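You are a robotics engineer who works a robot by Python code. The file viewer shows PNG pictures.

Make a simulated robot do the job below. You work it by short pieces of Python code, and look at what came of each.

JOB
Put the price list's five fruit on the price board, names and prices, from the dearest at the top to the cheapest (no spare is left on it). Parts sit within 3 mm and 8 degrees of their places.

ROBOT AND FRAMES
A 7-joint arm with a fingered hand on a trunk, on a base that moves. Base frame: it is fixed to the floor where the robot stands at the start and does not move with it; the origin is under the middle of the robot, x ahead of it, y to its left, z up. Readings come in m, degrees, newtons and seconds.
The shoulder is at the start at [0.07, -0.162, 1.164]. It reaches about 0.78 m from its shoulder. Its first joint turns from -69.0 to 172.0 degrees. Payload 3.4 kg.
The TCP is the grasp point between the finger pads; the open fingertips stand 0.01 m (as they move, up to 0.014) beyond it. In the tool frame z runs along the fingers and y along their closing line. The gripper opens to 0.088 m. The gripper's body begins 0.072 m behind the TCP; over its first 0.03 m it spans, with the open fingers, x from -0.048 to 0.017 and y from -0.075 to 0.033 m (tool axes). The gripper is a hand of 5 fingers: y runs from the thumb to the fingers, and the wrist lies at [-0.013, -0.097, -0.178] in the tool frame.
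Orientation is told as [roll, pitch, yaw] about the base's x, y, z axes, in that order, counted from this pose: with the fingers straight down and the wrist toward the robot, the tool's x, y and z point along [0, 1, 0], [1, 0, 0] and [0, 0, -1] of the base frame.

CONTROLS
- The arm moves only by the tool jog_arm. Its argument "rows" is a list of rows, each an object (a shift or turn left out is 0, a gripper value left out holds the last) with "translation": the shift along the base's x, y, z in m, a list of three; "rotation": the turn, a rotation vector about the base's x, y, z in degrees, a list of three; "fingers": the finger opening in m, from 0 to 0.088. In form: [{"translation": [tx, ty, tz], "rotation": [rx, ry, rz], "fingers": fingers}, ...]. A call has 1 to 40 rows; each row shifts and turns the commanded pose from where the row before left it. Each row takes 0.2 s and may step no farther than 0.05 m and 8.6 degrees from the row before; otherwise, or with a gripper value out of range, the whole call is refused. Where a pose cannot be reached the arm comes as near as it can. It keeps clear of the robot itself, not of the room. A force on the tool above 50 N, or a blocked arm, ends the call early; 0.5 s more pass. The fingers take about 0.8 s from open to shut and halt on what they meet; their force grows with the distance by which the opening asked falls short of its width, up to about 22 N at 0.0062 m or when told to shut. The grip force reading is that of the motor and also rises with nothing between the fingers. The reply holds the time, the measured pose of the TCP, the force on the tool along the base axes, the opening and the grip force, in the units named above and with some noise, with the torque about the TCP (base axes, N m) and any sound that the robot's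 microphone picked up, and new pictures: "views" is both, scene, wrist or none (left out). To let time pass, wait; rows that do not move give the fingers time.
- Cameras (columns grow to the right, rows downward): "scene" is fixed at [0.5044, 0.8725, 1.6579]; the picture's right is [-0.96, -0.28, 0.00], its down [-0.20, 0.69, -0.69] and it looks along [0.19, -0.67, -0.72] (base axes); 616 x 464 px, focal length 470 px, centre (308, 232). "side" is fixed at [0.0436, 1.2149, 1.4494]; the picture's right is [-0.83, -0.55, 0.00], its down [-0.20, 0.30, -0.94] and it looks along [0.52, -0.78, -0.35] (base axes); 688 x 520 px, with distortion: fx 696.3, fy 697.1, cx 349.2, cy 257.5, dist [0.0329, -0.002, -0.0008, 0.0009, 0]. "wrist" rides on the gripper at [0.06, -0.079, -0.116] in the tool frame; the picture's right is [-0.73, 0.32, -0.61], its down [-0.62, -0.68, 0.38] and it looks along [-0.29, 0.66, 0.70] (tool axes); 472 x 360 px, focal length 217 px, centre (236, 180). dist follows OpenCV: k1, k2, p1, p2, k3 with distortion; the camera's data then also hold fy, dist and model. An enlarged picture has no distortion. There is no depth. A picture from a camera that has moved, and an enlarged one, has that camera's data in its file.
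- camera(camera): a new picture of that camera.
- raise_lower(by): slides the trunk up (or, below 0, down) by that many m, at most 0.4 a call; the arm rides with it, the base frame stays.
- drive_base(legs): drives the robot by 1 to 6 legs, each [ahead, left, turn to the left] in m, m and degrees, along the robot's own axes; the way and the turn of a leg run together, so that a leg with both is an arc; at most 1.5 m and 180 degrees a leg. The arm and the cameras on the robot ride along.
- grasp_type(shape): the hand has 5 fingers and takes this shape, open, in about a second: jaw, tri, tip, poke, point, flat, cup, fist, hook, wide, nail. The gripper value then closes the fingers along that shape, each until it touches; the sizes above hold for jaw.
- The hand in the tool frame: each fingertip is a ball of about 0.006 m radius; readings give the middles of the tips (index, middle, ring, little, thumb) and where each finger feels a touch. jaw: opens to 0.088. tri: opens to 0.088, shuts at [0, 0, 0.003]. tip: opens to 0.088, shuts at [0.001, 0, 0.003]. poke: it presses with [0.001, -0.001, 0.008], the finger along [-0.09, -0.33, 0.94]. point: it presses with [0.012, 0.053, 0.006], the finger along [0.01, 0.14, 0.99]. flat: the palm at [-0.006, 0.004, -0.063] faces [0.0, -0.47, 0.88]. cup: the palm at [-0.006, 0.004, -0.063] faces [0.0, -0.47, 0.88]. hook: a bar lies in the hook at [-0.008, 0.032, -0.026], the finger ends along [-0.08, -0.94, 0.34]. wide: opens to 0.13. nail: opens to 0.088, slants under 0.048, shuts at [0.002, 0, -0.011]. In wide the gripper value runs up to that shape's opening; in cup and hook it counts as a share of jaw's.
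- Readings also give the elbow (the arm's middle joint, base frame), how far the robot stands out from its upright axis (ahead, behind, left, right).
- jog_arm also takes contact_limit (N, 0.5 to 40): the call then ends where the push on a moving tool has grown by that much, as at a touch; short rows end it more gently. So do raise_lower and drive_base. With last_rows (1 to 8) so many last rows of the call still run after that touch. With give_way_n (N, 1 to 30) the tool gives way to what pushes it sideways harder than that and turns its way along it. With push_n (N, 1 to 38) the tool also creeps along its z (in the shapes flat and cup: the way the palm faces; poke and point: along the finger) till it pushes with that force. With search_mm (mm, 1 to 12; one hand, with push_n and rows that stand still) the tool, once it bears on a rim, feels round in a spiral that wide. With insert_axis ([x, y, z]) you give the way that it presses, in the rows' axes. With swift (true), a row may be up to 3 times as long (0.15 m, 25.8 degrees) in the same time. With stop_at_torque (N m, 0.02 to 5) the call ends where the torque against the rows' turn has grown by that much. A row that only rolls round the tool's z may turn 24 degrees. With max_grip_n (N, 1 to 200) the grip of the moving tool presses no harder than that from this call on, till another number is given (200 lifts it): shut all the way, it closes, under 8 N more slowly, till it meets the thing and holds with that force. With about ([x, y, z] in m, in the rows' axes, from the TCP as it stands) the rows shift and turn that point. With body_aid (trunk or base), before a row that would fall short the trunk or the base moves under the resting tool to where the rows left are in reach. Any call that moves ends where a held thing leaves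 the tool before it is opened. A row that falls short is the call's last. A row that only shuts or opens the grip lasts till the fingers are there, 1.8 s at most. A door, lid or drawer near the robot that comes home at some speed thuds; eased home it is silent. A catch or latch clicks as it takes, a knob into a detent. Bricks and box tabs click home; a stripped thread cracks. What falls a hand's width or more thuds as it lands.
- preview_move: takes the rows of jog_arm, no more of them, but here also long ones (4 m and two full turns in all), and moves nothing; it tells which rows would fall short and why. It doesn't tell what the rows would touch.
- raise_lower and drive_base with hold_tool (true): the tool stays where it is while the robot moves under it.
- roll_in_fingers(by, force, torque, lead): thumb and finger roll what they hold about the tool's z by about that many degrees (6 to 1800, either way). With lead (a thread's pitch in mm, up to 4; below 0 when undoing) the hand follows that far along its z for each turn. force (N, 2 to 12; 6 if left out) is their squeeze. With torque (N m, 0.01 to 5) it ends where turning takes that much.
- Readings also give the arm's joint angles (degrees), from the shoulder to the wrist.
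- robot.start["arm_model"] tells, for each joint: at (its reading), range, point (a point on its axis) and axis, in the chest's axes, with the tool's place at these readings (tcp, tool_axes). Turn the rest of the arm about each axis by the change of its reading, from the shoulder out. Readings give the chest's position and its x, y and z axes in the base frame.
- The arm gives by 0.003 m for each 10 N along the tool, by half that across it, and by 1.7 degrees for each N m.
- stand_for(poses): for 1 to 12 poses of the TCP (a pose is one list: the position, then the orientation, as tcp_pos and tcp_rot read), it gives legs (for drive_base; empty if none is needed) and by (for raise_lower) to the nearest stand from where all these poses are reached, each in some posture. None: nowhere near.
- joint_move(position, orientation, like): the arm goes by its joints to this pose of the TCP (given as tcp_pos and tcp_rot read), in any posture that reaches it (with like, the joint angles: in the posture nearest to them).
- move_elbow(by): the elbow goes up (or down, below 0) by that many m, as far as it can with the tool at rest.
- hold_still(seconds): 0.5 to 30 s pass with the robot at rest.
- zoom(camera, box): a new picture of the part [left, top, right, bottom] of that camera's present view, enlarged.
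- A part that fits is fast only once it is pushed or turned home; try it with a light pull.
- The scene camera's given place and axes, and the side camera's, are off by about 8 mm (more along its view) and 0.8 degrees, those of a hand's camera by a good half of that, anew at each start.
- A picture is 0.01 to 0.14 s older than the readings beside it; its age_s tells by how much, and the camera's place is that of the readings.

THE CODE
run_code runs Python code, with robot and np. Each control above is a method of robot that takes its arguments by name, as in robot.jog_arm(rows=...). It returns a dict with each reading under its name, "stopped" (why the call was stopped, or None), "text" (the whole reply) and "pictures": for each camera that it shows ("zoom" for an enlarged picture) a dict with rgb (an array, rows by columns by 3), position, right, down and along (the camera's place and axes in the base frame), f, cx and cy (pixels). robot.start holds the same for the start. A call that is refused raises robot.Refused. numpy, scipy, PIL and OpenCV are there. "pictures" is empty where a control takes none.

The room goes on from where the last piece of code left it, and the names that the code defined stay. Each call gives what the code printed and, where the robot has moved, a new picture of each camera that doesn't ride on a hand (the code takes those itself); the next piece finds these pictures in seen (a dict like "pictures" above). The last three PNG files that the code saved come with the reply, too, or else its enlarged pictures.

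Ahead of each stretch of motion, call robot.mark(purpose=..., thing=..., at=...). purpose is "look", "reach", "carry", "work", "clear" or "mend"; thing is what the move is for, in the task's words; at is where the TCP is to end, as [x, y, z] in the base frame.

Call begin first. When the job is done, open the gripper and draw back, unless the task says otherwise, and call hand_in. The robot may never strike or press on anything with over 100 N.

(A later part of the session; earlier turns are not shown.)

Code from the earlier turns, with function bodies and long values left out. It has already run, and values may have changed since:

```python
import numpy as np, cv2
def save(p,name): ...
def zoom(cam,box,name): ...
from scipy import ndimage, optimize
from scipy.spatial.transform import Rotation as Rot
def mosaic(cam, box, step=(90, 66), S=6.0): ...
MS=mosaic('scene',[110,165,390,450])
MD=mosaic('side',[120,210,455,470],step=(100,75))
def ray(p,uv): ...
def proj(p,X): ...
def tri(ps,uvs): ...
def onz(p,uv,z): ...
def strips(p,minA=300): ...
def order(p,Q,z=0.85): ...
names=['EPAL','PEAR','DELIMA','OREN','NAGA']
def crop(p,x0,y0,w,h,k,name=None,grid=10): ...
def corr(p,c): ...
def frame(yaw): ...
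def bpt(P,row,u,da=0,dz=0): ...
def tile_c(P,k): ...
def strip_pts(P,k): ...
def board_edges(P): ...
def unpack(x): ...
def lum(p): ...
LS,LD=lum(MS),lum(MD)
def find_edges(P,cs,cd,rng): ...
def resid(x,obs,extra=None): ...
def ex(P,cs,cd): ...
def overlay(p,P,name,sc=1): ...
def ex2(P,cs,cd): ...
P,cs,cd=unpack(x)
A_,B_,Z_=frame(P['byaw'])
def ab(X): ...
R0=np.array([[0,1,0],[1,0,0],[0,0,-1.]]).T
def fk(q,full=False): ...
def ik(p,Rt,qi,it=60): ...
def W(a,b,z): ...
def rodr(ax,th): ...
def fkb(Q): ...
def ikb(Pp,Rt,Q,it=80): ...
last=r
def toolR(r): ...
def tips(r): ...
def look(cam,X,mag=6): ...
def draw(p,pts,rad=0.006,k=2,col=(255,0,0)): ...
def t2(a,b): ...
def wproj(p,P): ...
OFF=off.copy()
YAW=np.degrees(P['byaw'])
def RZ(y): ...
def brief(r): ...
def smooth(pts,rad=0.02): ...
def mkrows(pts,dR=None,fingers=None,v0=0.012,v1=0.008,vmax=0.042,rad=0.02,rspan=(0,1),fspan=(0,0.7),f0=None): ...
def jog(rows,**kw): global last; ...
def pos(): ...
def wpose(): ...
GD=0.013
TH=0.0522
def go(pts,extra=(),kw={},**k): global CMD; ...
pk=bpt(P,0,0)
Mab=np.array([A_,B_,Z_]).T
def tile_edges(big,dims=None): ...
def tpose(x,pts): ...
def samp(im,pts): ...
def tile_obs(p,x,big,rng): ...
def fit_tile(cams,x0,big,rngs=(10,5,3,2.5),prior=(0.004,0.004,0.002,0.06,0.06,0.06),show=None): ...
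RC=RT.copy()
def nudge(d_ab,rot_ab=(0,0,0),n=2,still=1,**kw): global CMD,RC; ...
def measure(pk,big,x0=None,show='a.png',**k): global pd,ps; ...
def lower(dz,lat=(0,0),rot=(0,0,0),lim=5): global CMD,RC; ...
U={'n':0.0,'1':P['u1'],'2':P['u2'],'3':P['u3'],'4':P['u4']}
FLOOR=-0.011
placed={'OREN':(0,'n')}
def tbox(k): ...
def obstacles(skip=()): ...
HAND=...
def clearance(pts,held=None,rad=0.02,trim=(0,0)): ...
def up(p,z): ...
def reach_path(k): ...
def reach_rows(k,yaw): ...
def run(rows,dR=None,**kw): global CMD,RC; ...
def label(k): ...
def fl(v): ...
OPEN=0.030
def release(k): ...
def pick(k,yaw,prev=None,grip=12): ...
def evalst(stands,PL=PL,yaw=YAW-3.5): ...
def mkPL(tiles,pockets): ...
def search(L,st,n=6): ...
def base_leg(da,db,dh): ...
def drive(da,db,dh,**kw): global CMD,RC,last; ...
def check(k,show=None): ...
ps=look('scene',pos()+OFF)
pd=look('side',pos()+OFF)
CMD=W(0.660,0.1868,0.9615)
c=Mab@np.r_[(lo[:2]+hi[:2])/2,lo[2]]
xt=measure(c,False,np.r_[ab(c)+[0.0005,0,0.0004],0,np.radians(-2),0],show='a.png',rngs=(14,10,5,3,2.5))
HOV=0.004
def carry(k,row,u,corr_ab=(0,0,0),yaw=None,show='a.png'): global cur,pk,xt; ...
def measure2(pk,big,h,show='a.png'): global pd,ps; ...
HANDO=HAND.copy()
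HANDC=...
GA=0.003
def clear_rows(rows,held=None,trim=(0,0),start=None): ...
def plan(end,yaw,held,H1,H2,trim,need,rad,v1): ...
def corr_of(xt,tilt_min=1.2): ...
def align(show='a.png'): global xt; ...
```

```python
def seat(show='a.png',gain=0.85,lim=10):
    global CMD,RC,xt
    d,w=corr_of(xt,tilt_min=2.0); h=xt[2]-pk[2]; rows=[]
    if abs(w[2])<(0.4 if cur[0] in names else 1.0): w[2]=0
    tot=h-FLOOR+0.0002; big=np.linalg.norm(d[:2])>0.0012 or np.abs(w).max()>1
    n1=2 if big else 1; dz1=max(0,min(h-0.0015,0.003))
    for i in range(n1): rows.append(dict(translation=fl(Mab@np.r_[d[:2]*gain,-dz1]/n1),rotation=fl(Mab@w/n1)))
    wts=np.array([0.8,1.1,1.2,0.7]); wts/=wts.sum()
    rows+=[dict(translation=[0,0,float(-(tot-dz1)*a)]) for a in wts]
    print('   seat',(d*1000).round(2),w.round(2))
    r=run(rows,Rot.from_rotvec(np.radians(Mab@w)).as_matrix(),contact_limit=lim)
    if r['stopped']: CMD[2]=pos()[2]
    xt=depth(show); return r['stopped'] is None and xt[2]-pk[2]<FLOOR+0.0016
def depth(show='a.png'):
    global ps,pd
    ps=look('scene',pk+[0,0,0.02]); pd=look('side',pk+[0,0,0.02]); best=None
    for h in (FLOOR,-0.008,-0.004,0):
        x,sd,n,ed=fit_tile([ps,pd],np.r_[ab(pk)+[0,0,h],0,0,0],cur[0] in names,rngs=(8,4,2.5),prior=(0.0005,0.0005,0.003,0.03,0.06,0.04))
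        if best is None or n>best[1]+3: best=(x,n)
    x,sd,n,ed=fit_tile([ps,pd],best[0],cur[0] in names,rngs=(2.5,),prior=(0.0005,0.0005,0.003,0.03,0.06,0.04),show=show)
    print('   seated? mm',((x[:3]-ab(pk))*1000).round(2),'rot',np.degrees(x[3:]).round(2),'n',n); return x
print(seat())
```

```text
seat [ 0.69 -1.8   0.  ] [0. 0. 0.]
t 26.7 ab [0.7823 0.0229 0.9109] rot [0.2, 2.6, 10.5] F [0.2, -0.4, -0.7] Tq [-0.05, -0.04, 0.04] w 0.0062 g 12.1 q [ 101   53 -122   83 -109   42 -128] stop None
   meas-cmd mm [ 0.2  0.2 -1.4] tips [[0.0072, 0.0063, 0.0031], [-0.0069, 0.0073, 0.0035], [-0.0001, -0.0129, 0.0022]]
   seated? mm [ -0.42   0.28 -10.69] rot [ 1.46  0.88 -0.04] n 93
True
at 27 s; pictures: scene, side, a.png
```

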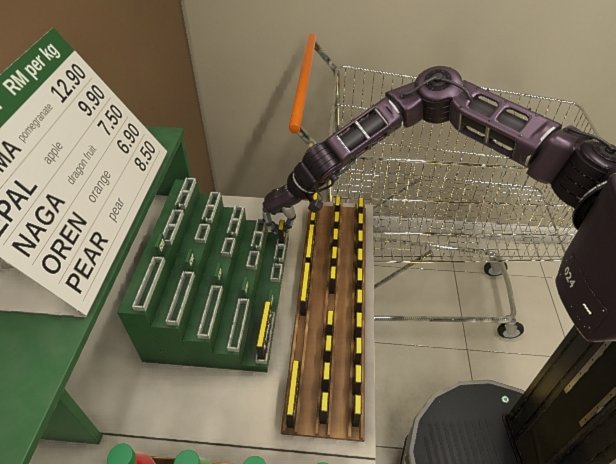

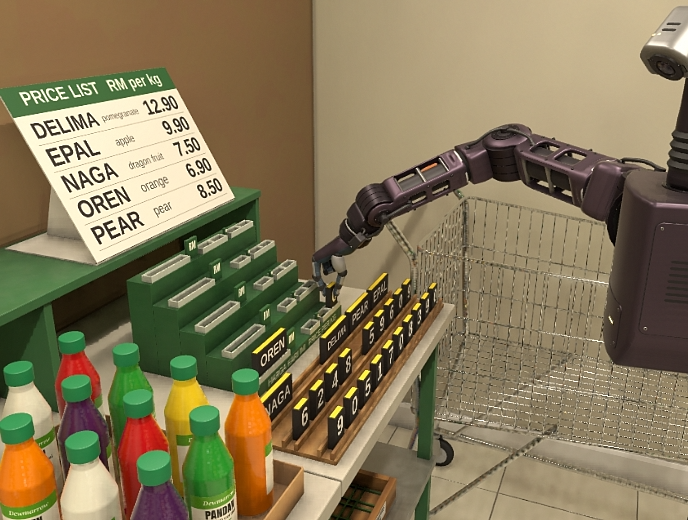

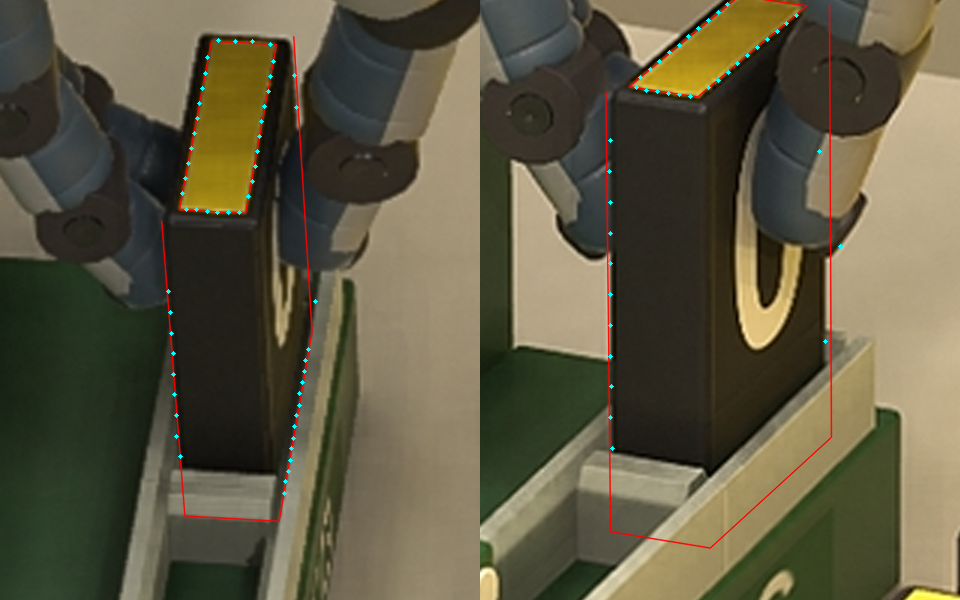

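```python
def pick(k,yaw=None,grip=12):
    yaw=YAW-2 if yaw is None else yaw
    prev=cur[0] if cur else None
    if prev: placed[prev]=(cur[1],cur[2])
    g=tile_c(P,k)-OFF-[0,0,GD]+A_*0.0032
    rows,dR=plan(g,yaw,None,np.arange(0.048,0.08,0.008),np.arange(0.055,0.16,0.01),(0.024,0.026),8,[0.022,0.028],0.005)
    pv=robot.preview_move(rows=rows)['text']
    if not pv.startswith('every row'): print(pv); raise RuntimeError('reach')
    if prev: release(prev)
    robot.mark(purpose='reach',thing=label(k),at=fl(g))
    r=run(rows+[dict(fingers=0.0)],dR,max_grip_n=grip)
    if r['stopped'] or not(0.003<r['gripper_width']<0.014): raise RuntimeError('grasp')
    if prev: print('  ',prev,'top off mm',topcheck(prev))
    o=topcheck(k); print('  ',k,'top off mm',o); return o
def topcheck(k):
    # where the yellow strip lies against its nominal place (strip edges only)
    global tile_edges
    lo,hi=tbox(k); c=Mab@np.r_[(lo[:2]+hi[:2])/2,lo[2]]; cams=[look('scene',c+[0,0,0.04]),look('side',c+[0,0,0.04])]
    te=tile_edges; tile_edges=lambda big,dims=None: te(big)[:4]; best=None
    try:
        for da in (0,-0.004,0.004):
            x,sd,n,ed=fit_tile(cams,np.r_[ab(c)+[da,0,0],0,0,0],k in names,rngs=(9,4,2.5),prior=(0.005,0.004,0.002,0.01,0.001,0.06))
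            if best is None or n>best[1]: best=(x,n)
    finally: tile_edges=te
    x=best[0]; return np.r_[(ab(tpose(x,[(0,0,TH)])[0])-ab(c)-[0,0,TH])*1000,np.degrees(x[5]),best[1]].round(1)
o=pick('M3')
```

```text
plan h 0.056 0.055 rows 9 [(8.3, 'hand', 'M3'), (9.8, 'hand', 'M5'), (14.6, 'hand', 'rim1')]
t 28.2 ab [0.7787 0.0237 0.9115] rot [0.0, 2.3, 10.4] F [-9.6, -1.5, 0.7] Tq [0.01, -0.12, -0.03] w 0.0289 g 0.1 q [ 101   54 -122   83 -109   42 -128] stop None
t 32.3 ab [0.6606 0.0811 0.897 ] rot [0.1, 0.3, 9.4] F [-0.8, -0.3, 0.2] Tq [0.0, 0.03, 0.01] w 0.0061 g 12.2 q [ 100   63 -122  120 -138   59  -94] stop None
   meas-cmd mm [-1.1 -0.3 -0.4] tips [[0.0079, 0.0071, 0.0033], [-0.0086, 0.0078, 0.0022], [-0.0001, -0.0117, 0.0022]]
   M5 top off mm [ 0.4 -0.5 -0.1  0.2 46. ]
   M3 top off mm [ 1.5 -0.1  0.5  0.3 56. ]
at 32 s; pictures: scene, side, 130_zoom.png, 131_zoom.png, 132_zoom.png
```

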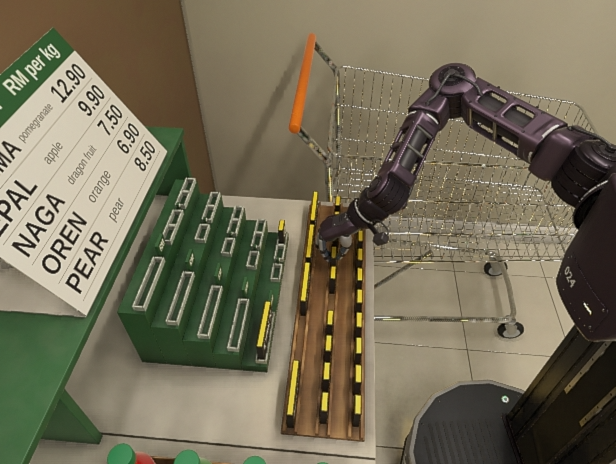

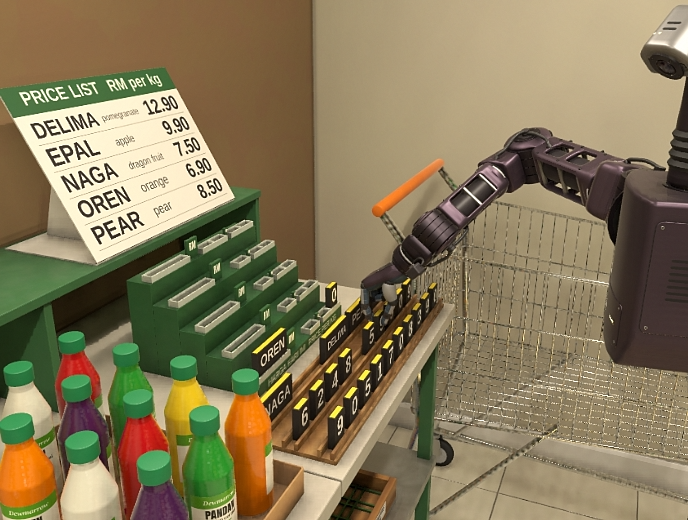

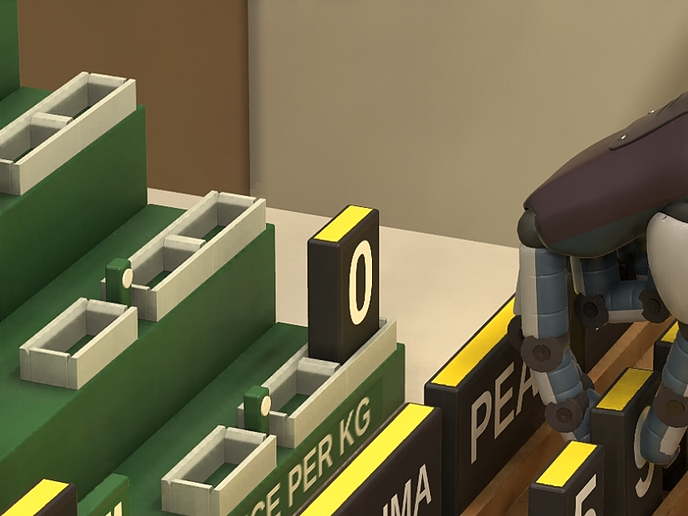

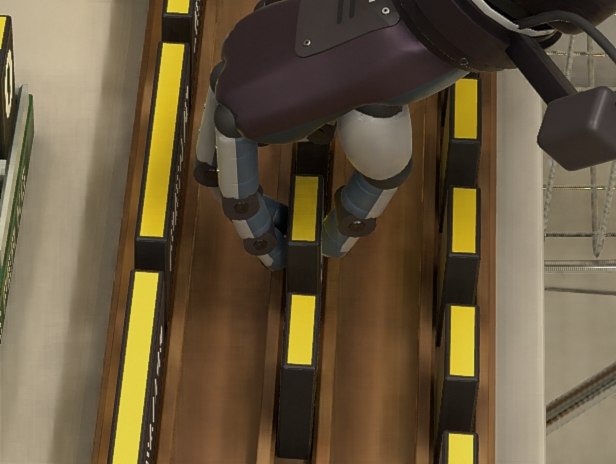

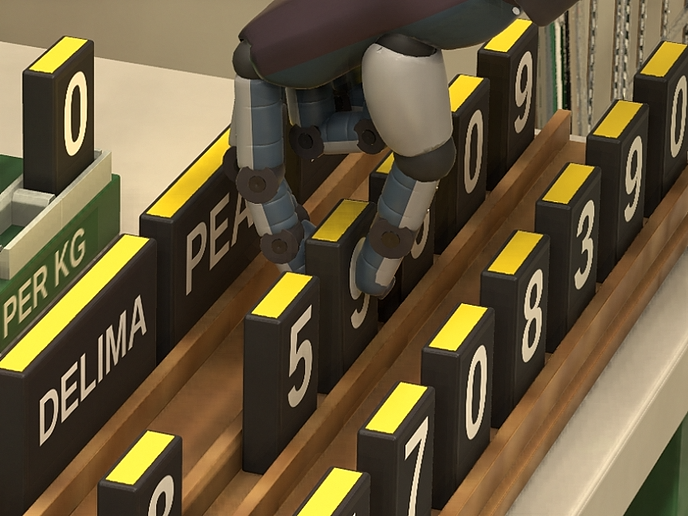

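```python
def board_shift():
    global MS,MD,LS,LD
    sv=(MS,MD,LS,LD)
    try:
        MS=mosaic('scene',[110,165,390,450]); MD=mosaic('side',[120,210,455,470],step=(100,75)); LS,LD=lum(MS),lum(MD); Pn=dict(P); cams=[corr(MS,cs),corr(MD,cd)]
        for rng in (5,2.5):
            obs=find_edges(Pn,cs,cd,rng)
            def f(v):
                Q=dict(P); Q['bx']+=v[0];Q['by']+=v[1];Q['byaw']+=v[2]; E=board_edges(Q); A=np.array([e[3] for e in E]); B=np.array([e[4] for e in E]); R=[]
                for ci in (0,1):
                    o=[q for q in obs if q[0]==ci]; ei=np.array([q[1] for q in o]); pt=np.array([q[2] for q in o])
                    a=proj(cams[ci],A)[ei]; b=proj(cams[ci],B)[ei]; t=(b-a)/np.linalg.norm(b-a,axis=1)[:,None]; R.append(((pt-a)[:,0]*t[:,1]-(pt-a)[:,1]*t[:,0])/0.5)
                return np.concatenate(R)
            r=optimize.least_squares(f,np.zeros(3),x_scale=1e-3,loss='cauchy'); Pn=dict(P); Pn['bx']+=r.x[0];Pn['by']+=r.x[1];Pn['byaw']+=r.x[2]
        print('board shift mm',(r.x[:2]*1000).round(2),'deg',np.degrees(r.x[2]).round(3),len(obs)); return MS,MD
    finally: MS,MD,LS,LD=sv
board_shift()
o=np.array(o)
carry('M3',0,'3',corr_ab=(-0.0005,0,0))
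```

```text
board shift mm [0. 0.] deg -0.002 515
   plan h 0.070 0.025 rows 9 [(7.9, 'hand', 'PEAR'), (8.0, 'tile', 'PEAR'), (8.6, 'tile', 'M5')]
t 34.6 ab [0.7813 0.0648 0.9262] rot [0.0, 0.3, 9.4] F [0.3, 0.5, -0.6] Tq [-0.03, 0.0, -0.04] w 0.0057 g 12.3 q [ 100   51 -118   88 -117   48 -117] stop None
   meas-cmd mm [-0.8 -1.  -0.2] tips [[0.0063, 0.0072, 0.0047], [-0.0086, 0.0078, 0.0022], [-0.0002, -0.0123, 0.0035]]
   tile-pocket mm [ 0.38 -1.15  5.49] rot [-0.91  1.66 -0.38] sd [0.09 0.18 0.06] [0.17 0.1  0.2 ] n 89
at 35 s; pictures: scene, side, a.png
```

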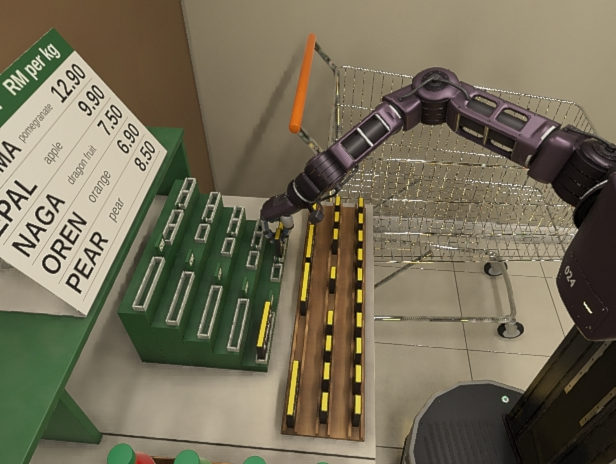

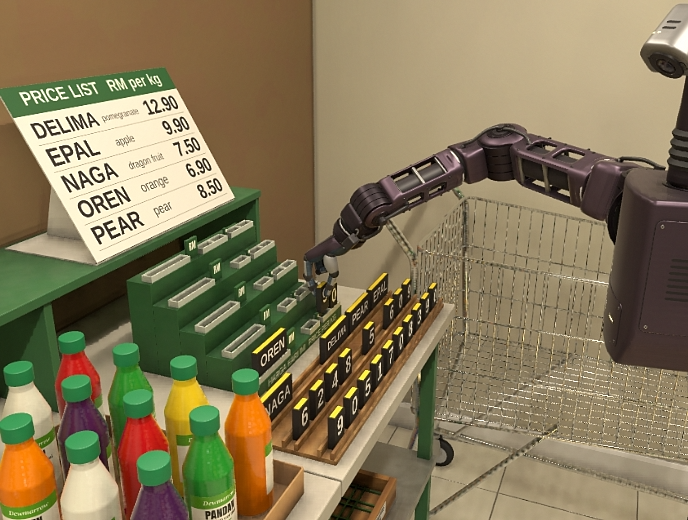

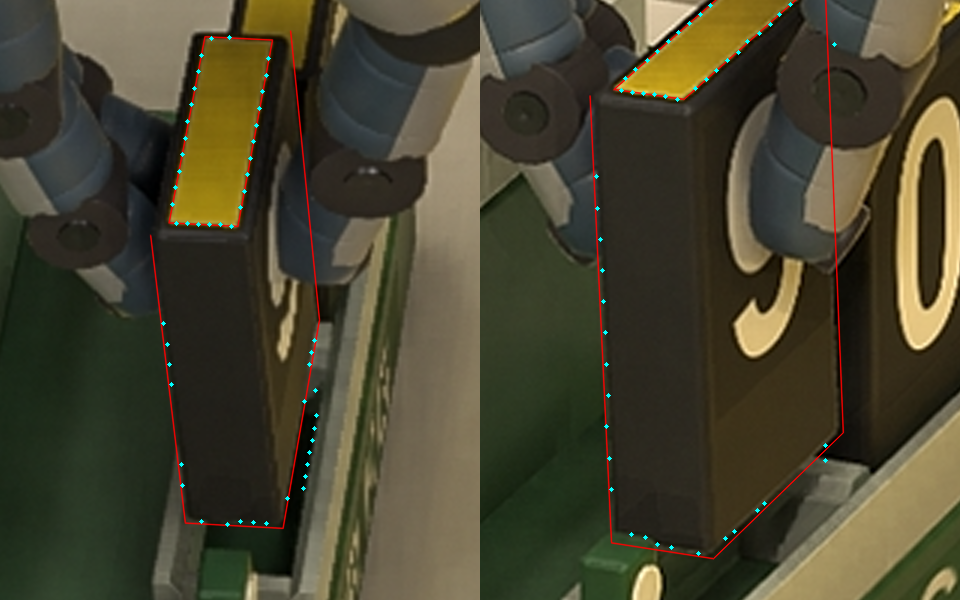

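```python
def pick(k,yaw=None,grip=12):
    global CMD
    yaw=YAW-2 if yaw is None else yaw
    prev=cur[0] if cur else None
    g=tile_c(P,k)-OFF-[0,0,GD]+A_*0.003; back=-A_*0.0025+[0,0,0.003]; C0=CMD.copy()
    if prev: placed[prev]=(cur[1],cur[2]); CMD=CMD+back
    try: rows,dR=plan(g,yaw,None,np.arange(0.046,0.08,0.008),np.arange(0.058,0.16,0.01),(0.024,0.026),8,[0.022,0.028],0.005)
    finally: CMD=C0
    if prev:
        rows=[dict(translation=fl(back),fingers=0.020)]+rows; z=0
        for q in rows[1:]:
            z+=q['translation'][2]
            if z>0.028: q['fingers']=OPEN; break
        else: rows[4]['fingers']=OPEN
    pv=robot.preview_move(rows=rows)['text']
    if not pv.startswith('every row'): print(pv); raise RuntimeError('reach')
    if prev:
        robot.mark(purpose='clear',thing=label(prev),at=fl(CMD)); jog([dict(fingers=0.0165)])
    robot.mark(purpose='reach',thing=label(k),at=fl(g))
    r=run(rows+[dict(fingers=0.0)],dR,max_grip_n=grip)
    if r['stopped'] or not(0.003<r['gripper_width']<0.014): raise RuntimeError('grasp')
    if prev: print('  ',prev,'top off mm',topcheck(prev))
    o=topcheck(k); print('  ',k,'top off mm',o); return o
assert seat(gain=0.7)
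o=pick('M2')
```

```text
seat [-0.38  0.56  0.  ] [0.91 0.   0.  ]
t 36.1 ab [0.7804 0.0671 0.9098] rot [1.0, 0.4, 9.4] F [0.6, -1.1, 0.7] Tq [0.03, 0.0, 0.01] w 0.0057 g 12.1 q [  97   51 -118   87 -118   46 -116] stop None
   meas-cmd mm [-1.4  0.9  0.1] tips [[0.0066, 0.0067, 0.0019], [-0.0086, 0.0078, 0.0022], [-0.0002, -0.0123, 0.0035]]
   seated? mm [ -0.46   0.49 -10.97] rot [-0.2   1.52 -0.48] n 85
   plan h 0.046 0.058 rows 9 [(8.7, 'hand', 'M2'), (10.6, 'hand', 'M3'), (16.1, 'hand', 'PEAR')]
t 37.4 ab [0.781  0.0666 0.9094] rot [1.0, 0.5, 9.4] F [-0.8, -0.5, -1.1] Tq [0.0, -0.02, -0.04] w 0.0157 g 0.1 q [  97   51 -118   87 -119   45 -116] stop None
t 41.3 ab [0.661  0.0267 0.8957] rot [0.2, 0.3, 9.3] F [0.4, 0.3, 0.0] Tq [0.03, 0.02, -0.01] w 0.0071 g 12.4 q [  99   72 -121  118 -136   53 -104] stop None
   meas-cmd mm [-0.5  0.3 -1.7] tips [[0.0059, 0.0082, 0.0032], [-0.0083, 0.009, 0.0029], [-0.0001, -0.0111, 0.0025]]
   M3 top off mm [-0.1  0.5 -0.1 -0.2 55. ]
   M2 top off mm [ 2.4 -0.1  0.8 -1.1 54. ]
at 41 s; pictures: scene, side, a.png
```

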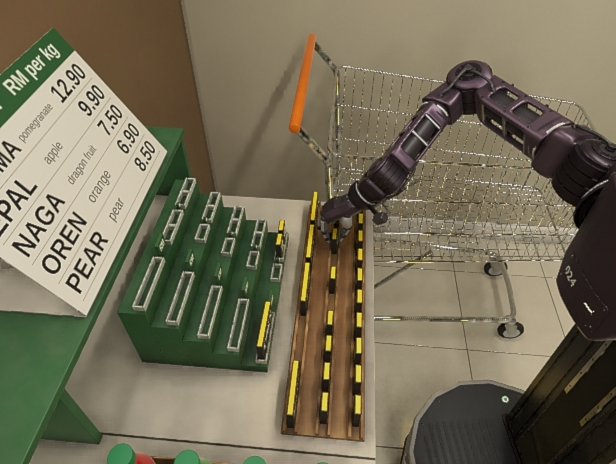

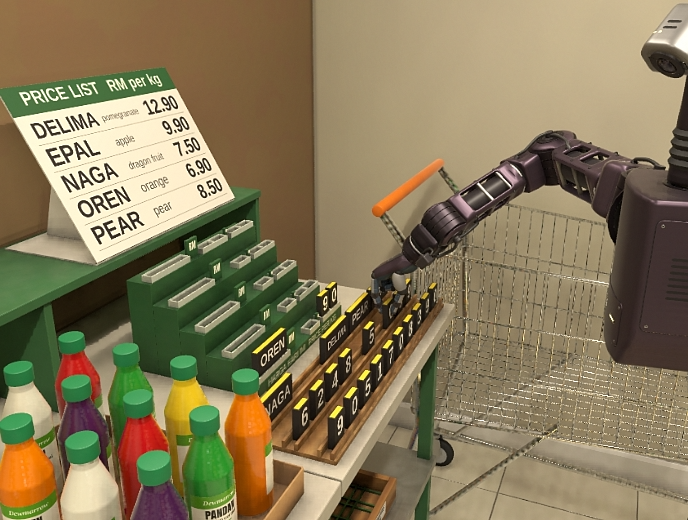

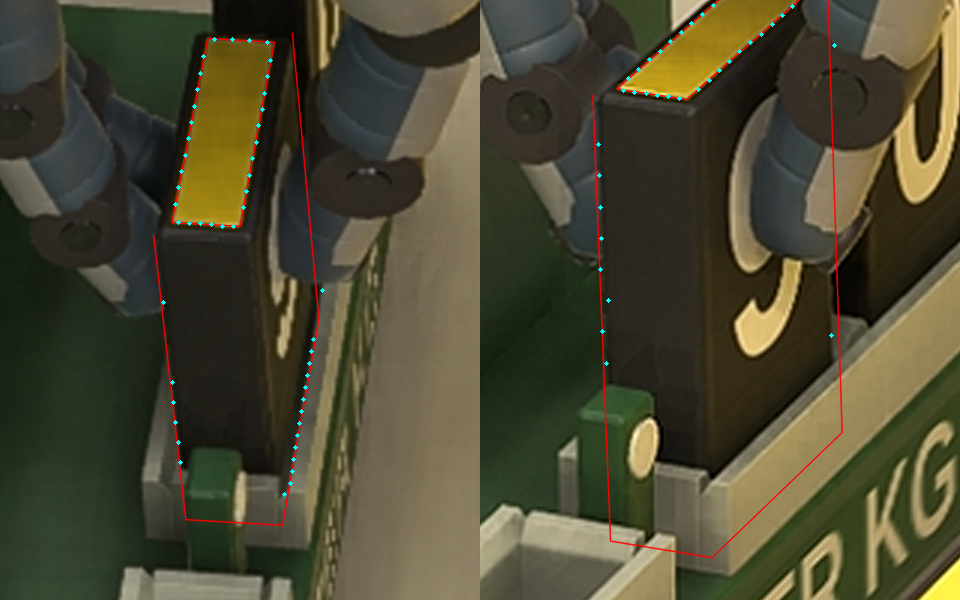

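```python
carry('M2',0,'2',corr_ab=(-0.0003,0,-0.0005))
```

```text
plan h 0.060 0.035 rows 10 [(7.6, 'tile', 'PEAR'), (8.1, 'hand', 'PEAR'), (10.0, 'tile', 'M3')]
t 43.9 ab [0.7824 0.1217 0.9255] rot [0.1, 0.3, 9.3] F [0.0, 0.7, 0.9] Tq [0.06, -0.02, 0.04] w 0.0070 g 11.8 q [ 100   44 -118   89 -119   51 -109] stop None
   meas-cmd mm [ 0.3 -0.1 -0.4] tips [[0.0059, 0.0082, 0.0032], [-0.008, 0.0083, 0.0033], [-0.0001, -0.0111, 0.0025]]
   tile-pocket mm [ 0.86 -0.37  5.25] rot [-1.43  3.11 -1.9 ] sd [0.06 0.14 0.06] [0.14 0.08 0.19] n 106
at 44 s; pictures: scene, side, a.png
```

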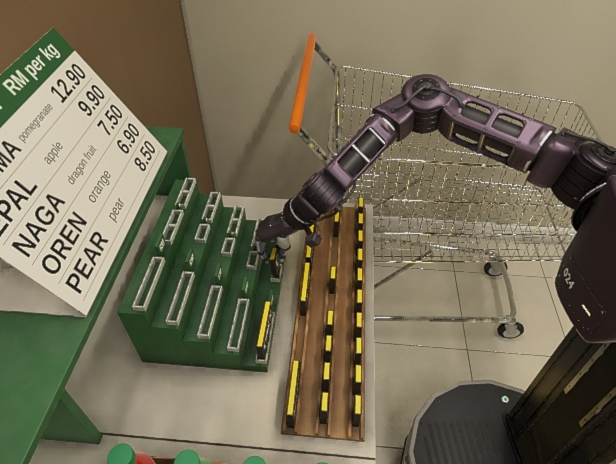

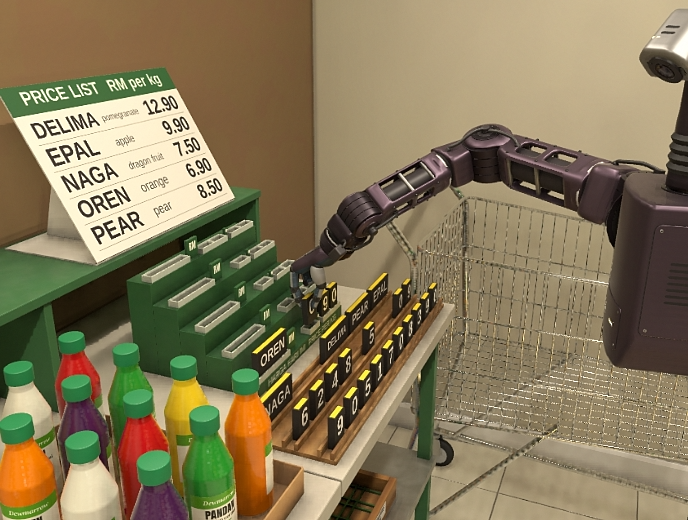

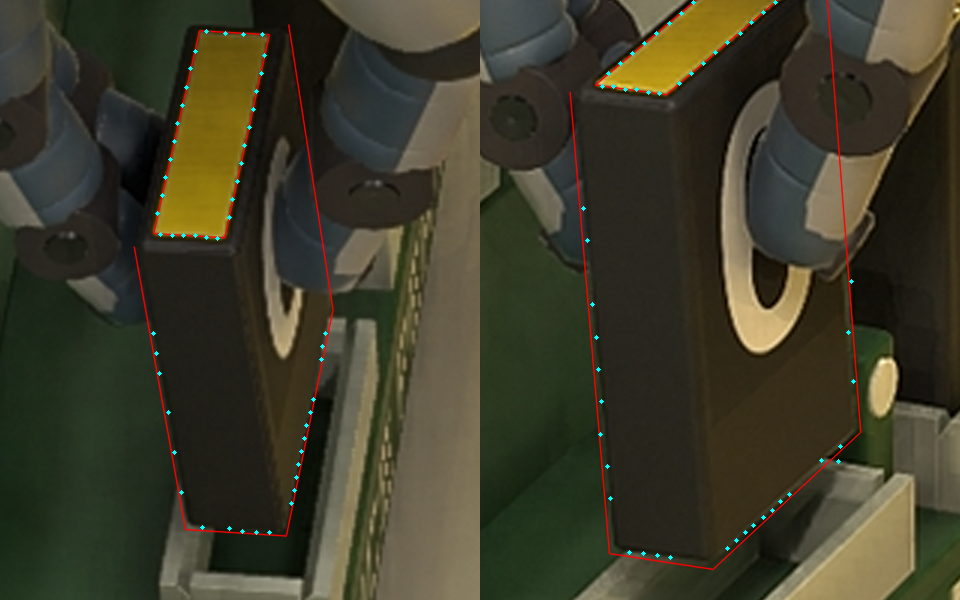

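```python
import inspect
GOFF=0.0022
def pick(k,yaw=None,grip=12):
    global CMD
    yaw=YAW-1.3 if yaw is None else yaw
    prev=cur[0] if cur else None
    g=tile_c(P,k)-OFF-[0,0,GD]+A_*GOFF; back=-A_*0.0025+[0,0,0.003]; C0=CMD.copy()
    if prev: placed[prev]=(cur[1],cur[2]); CMD=CMD+back
    try: rows,dR=plan(g,yaw,None,np.arange(0.046,0.08,0.008),np.arange(0.058,0.16,0.01),(0.024,0.026),8,[0.022,0.028],0.005)
    finally: CMD=C0
    if prev:
        rows=[dict(translation=fl(back),fingers=0.020)]+rows; z=0
        for q in rows[1:]:
            z+=q['translation'][2]
            if z>0.028: q['fingers']=OPEN; break
        else: rows[4]['fingers']=OPEN
    pv=robot.preview_move(rows=rows)['text']
    if not pv.startswith('every row'): print(pv); raise RuntimeError('reach')
    if prev:
        robot.mark(purpose='clear',thing=label(prev),at=fl(CMD)); jog([dict(fingers=0.0165)])
    robot.mark(purpose='reach',thing=label(k),at=fl(g))
    r=run(rows+[dict(fingers=0.0)],dR,max_grip_n=grip)
    if r['stopped'] or not(0.003<r['gripper_width']<0.014): raise RuntimeError('grasp')
    if prev: print('  ',prev,'top off mm',topcheck(prev))
    o=topcheck(k); print('  ',k,'top off mm',o); return o
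assert seat(gain=1.0)
o=pick('F4')
```

```text
seat [-2.99 -0.47  0.23] [ 1.43 -3.11  1.9 ]
t 45.5 ab [0.779  0.1222 0.9087] rot [1.5, -2.9, 11.4] F [1.4, -0.2, -0.2] Tq [0.02, 0.03, 0.0] w 0.0065 g 11.9 q [  98   46 -118   92 -127   47 -104] stop None
   meas-cmd mm [-0.2  0.9 -0.8] tips [[0.0059, 0.0082, 0.0032], [-0.008, 0.0083, 0.0033], [-0.0001, -0.0111, 0.0025]]
   seated? mm [ -0.43   0.52 -10.81] rot [-0.33 -1.56  0.24] n 96
   plan h 0.046 0.058 rows 10 [(8.3, 'hand', 'F4'), (8.5, 'hand', 'M2'), (15.4, 'hand', 'M4')]
t 46.8 ab [0.7788 0.1222 0.9084] rot [1.5, -2.9, 11.4] F [-0.2, 0.7, 1.1] Tq [-0.01, -0.01, 0.04] w 0.0165 g 0.1 q [  98   46 -118   92 -127   47 -104] stop None
t 50.7 ab [0.6042 0.1388 0.8971] rot [0.0, 0.2, 10.0] F [0.1, 0.3, -0.4] Tq [-0.01, -0.04, 0.0] w 0.0075 g 12.2 q [  98   56 -122  133 -143   72  -79] stop None
   meas-cmd mm [-1.4  2.4 -0.3] tips [[0.0083, 0.0082, 0.0029], [-0.0086, 0.0096, 0.0029], [0.0001, -0.0117, 0.0014]]
   M2 top off mm [-0.1  0.5 -0.1 -0.1 60. ]
   F4 top off mm [ 0.1 -0.3  0.5  1.  57. ]
at 51 s; pictures: scene, side, a.png
```

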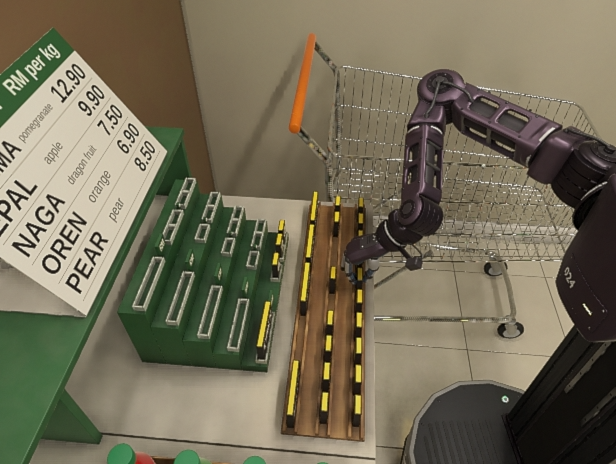

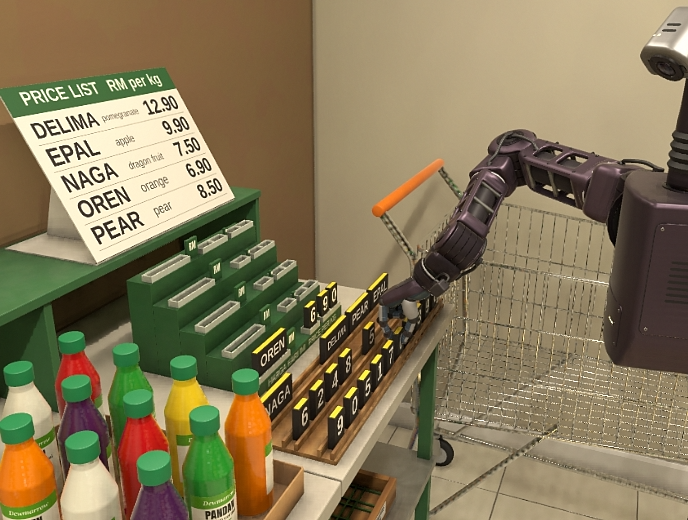

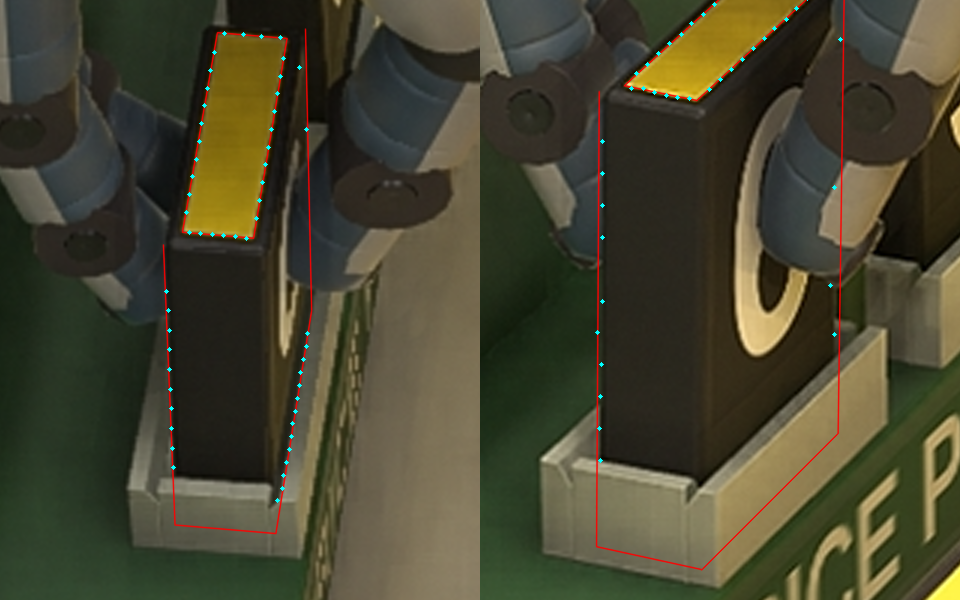

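```python
def place(k,row,u,o,show='a.png'):
    e=ab(pos()-CMD); c=(0.8*e[0]-0.0002*np.clip(o[0],-2,2),0.7*e[1]-o[1]/1000,-0.0005)
    carry(k,row,u,corr_ab=c,show=show)
    d=(xt[:3]-ab(pk))*1000; w=np.degrees(xt[3:])
    if abs(d[2]-4.5)>3 or np.abs(d[:2]).max()>7 or np.abs(w).max()>9: raise RuntimeError('look first')
    if np.abs(d[:2]).max()>3.5 or np.abs(w[:2]).max()>4.5 or abs(w[2])>(2.0 if k in names else 5): align(show)
    if not seat(show='b.png',gain=0.95): raise RuntimeError('not seated')
place('F4',1,'4',o)
o=pick('M4')
```

```text
plan h 0.060 0.025 rows 12 [(8.7, 'hand', 'M4'), (11.4, 'tile', 'M4'), (13.6, 'tile', 'F3')]
t 53.5 ab [0.8284 0.0232 0.9589] rot [0.1, 0.4, 9.9] F [0.6, 0.3, -0.1] Tq [0.0, 0.0, -0.01] w 0.0057 g 11.6 q [ 101   48 -115   70 -100   45 -140] stop None
   meas-cmd mm [ 0.  -2.7 -3.1] tips [[0.0082, 0.0077, 0.0038], [-0.0074, 0.0073, 0.0028], [0.0002, -0.0112, 0.0011]]
   tile-pocket mm [-2.86  0.08  2.7 ] rot [0.15 4.21 0.86] sd [0.1  0.24 0.1 ] [0.23 0.12 0.28] n 76
   seat [-0.01 -0.15  0.33] [ 0.   -4.21  0.  ]
t 55.3 ab [0.8282 0.0261 0.9572] rot [0.3, -3.8, 10.1] F [-0.6, -1.1, 3.6] Tq [-0.01, -0.01, 0.01] w 0.0065 g 12.4 q [ 100   50 -116   75 -109   42 -132] stop stopped in row 6: the force on the tool changed by as much as was asked; the commanded pose now lies on the row's line, as far along as the tool got
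   meas-cmd mm [-0.2  0.3  9.1] tips [[0.0062, 0.0065, 0.0032], [-0.0074, 0.0073, 0.0028], [0.0002, -0.012, 0.0022]]
   seated? mm [-2.05  1.93 -0.54] rot [0.09 0.84 0.8 ] n 84
Traceback (most recent call last):
  File "code45", line 9, in <module>
    place('F4',1,'4',o)
    ~~~~~^^^^^^^^^^^^^^
  File "code45", line 8, in place
    if not seat(show='b.png',gain=0.95): raise RuntimeError('not seated')
                                         ^^^^^^^^^^^^^^^^^^^^^^^^^^^^^^^^
RuntimeError: not seated
at 55 s; pictures: scene, side, a.png, b.png
```

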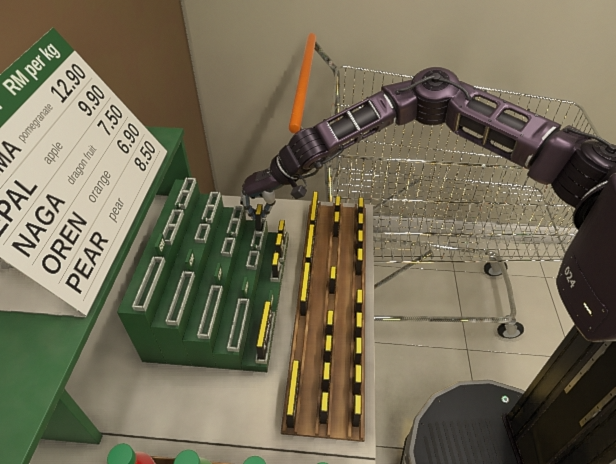

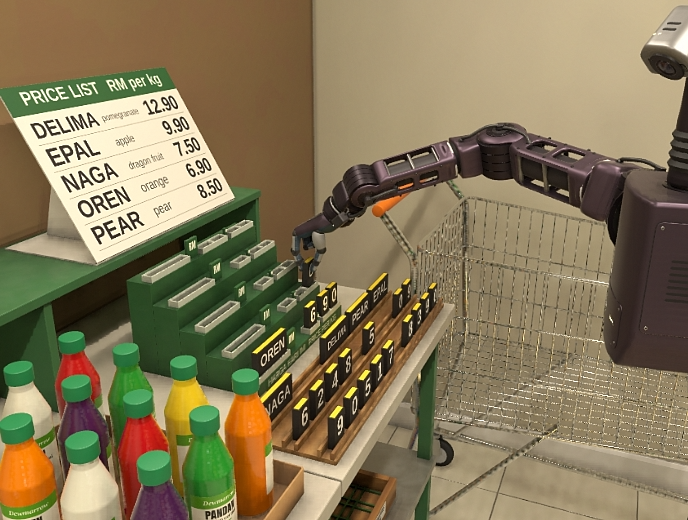

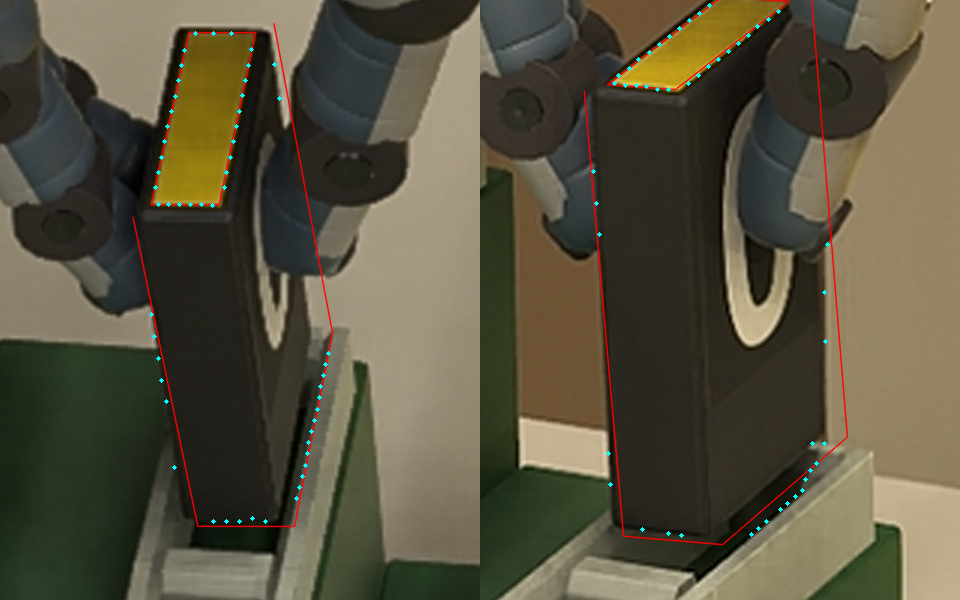

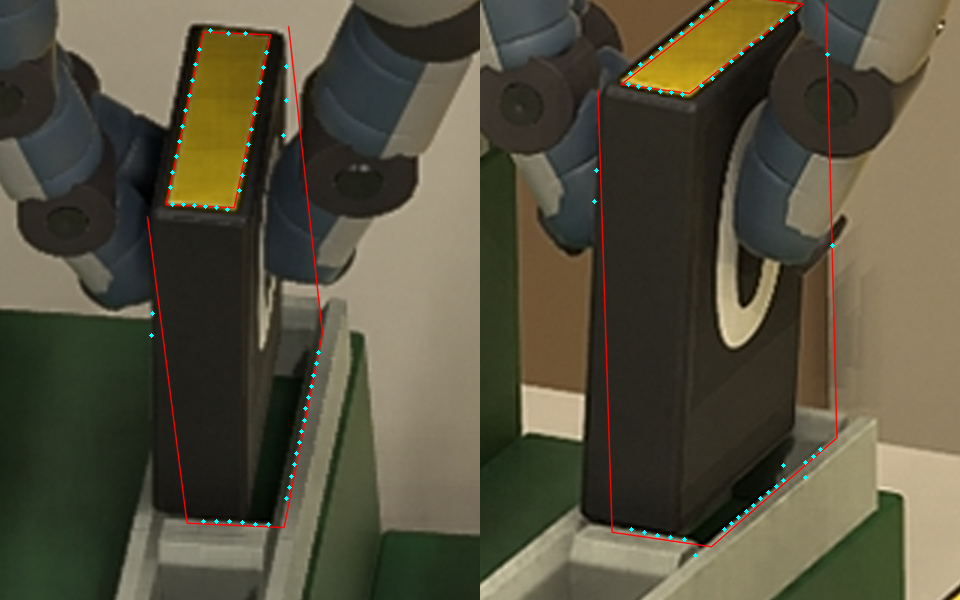

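```python
def tile_obs(p,x,big,rng):
    im=cv2.GaussianBlur(p['rgb'].astype(np.float32),(0,0),0.6); O=[]
    for ei,(kind,A,B,r,n) in enumerate(tile_edges(big)):
        if ei==6 and p['cam']=='scene': continue
        X=tpose(x,[A,B]); uv=proj(p,X); t=uv[1]-uv[0]; t/=np.linalg.norm(t); nn=np.array([t[1],-t[0]])
        cen=proj(p,tpose(x,[(0,0,0.0522 if kind=='y' else 0.026)]))[0]
        if nn@(uv[0]-cen)<0: nn=-nn
        rp=r*p['f']/((X.mean(0)-p['position'])@p['along'])
        for s in (np.linspace(0.1,0.9,n) if ei not in (4,7) else np.linspace(0.04,0.62 if (ei==7 or p['cam']=='scene') else 0.8,n)):
            o=uv[0]+(uv[1]-uv[0])*s+nn*rp; ts=np.arange(-rng-3,rng+3.01,0.25); pts=o+np.outer(ts,nn)
            if pts.min()<2 or pts[:,0].max()>im.shape[1]-2 or pts[:,1].max()>im.shape[0]-2: continue
            v=samp(im,pts); k=8
            vi=v[:-2*k]; vo=v[2*k:]
            if kind=='y':
                Y=(v[:,0]+v[:,1])/2-v[:,2]; sc=(Y[:-2*k]-Y[2*k:])*(Y[:-2*k]>55)*(Y[2*k:]<35)*(vo.max(1)<110); sig=(v[:,0]+v[:,1])/2; thr=45
                j=int(np.argmax(sc))
                if sc[j]<thr: continue
            else:
                like=lambda c:(c.mean(1)>24)&(c.mean(1)<72)&(c[:,0]-c[:,1]>-3.5)&(c[:,0]-c[:,1]<16)&(c[:,0]-c[:,2]<32)&(c[:,0]-c[:,2]>-2)
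                dl=vo.mean(1)-vi.mean(1); dg=(vo[:,1]-vo[:,0])-(vi[:,1]-vi[:,0])
                sc=(np.clip(abs(dl),0,40)+2*np.clip(dg,0,20))*like(vi)*(~like(vo)|(dl>25)); sig=None
                ok=np.where(sc>20)[0]
                if not len(ok): continue
                j=ok[0]; j=j+int(np.argmax(sc[j:j+8]))
            lo=max(0,j-2); hi=min(len(ts),j+2*k+5); seg=v[lo:hi]
            if sig is None:
                dv=v[j+2*k]-v[j]; sg=seg@dv
            else: sg=-sig[lo:hi]
            gr=ndimage.gaussian_filter1d(np.gradient(sg),1.5); jj=int(np.argmax(gr[2:-2]))+2
            O.append((ei,pts[lo+jj],nn))
    return O
xt=measure2(pk,False,0.0,'a.png')
for c,pt in [(ps,(0,0.017,0.02)),(pd,(0,0.017,0.02)),(pd,(-0.006,0,0.01))]:
    u=proj(c,tpose(xt,[pt]))[0].astype(int); print(c['rgb'][u[1]-2:u[1]+3,u[0]-2:u[0]+3].reshape(-1,3).mean(0))
```

```text
tile-pocket mm [ 2.44  2.29 -0.06] rot [-0.07 -4.19  1.66] sd [0.09 0.17 0.07] [0.17 0.09 0.18] n 102
[31.72 30.92 25.8 ]
[40.48 38.2  31.24]
[52.   47.2  34.56]
at 55 s; pictures: a.png
```

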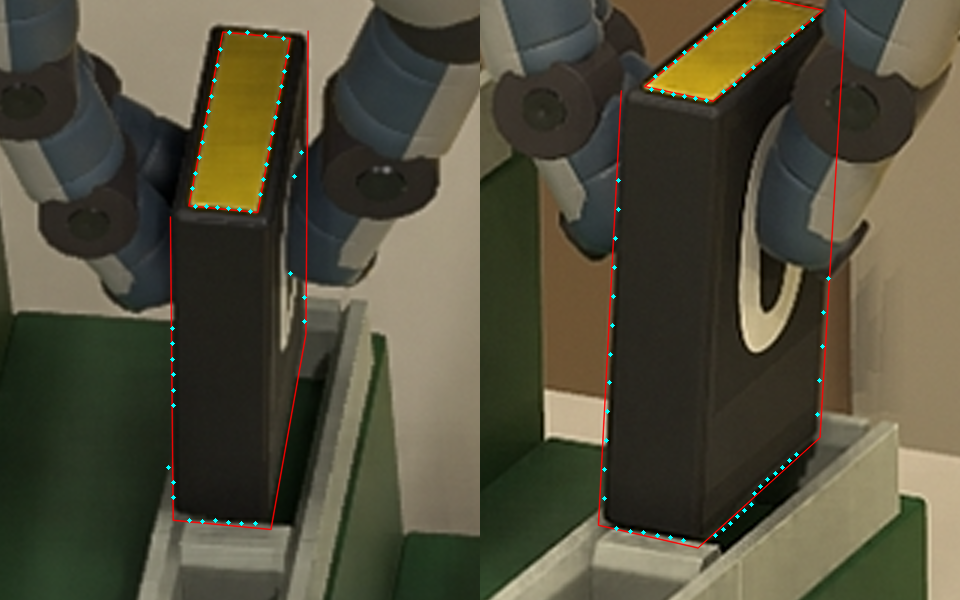

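```python
d,w=corr_of(xt); print(d*1000,w)
robot.mark(purpose='mend',thing='digit tile 0',at=fl(CMD+Mab@d+[0,0,0.003]))
rows=[dict(translation=fl(Mab@(d*a+[0,0,z])),rotation=fl(Mab@w*a)) for a,z in [(0.15,0.0025),(0.45,0.001),(0.4,0)]]+[dict(translation=[0,0,0])]
run(rows,Rot.from_rotvec(np.radians(Mab@w)).as_matrix())
xt=measure2(pk,False,0.003,'a.png')
```

```text
[ 0.4391 -2.3393 -0.1144] [ 0.      4.1933 -1.6577]
t 56.4 ab [0.8292 0.0244 0.9563] rot [0.1, 0.1, 8.3] F [-0.4, -0.5, -0.1] Tq [0.01, 0.01, 0.01] w 0.0065 g 12.5 q [ 100   48 -116   70 -102   46 -137] stop None
   meas-cmd mm [ 0.3  1.  -4.3] tips [[0.0076, 0.0071, 0.0028], [-0.0074, 0.0073, 0.0028], [0.0002, -0.012, 0.0022]]
   tile-pocket mm [ 0.68 -0.13 -0.42] rot [-0.12 -0.02 -0.62] sd [0.12 0.32 0.07] [0.27 0.13 0.28] n 88
at 56 s; pictures: scene, side, a.png
```

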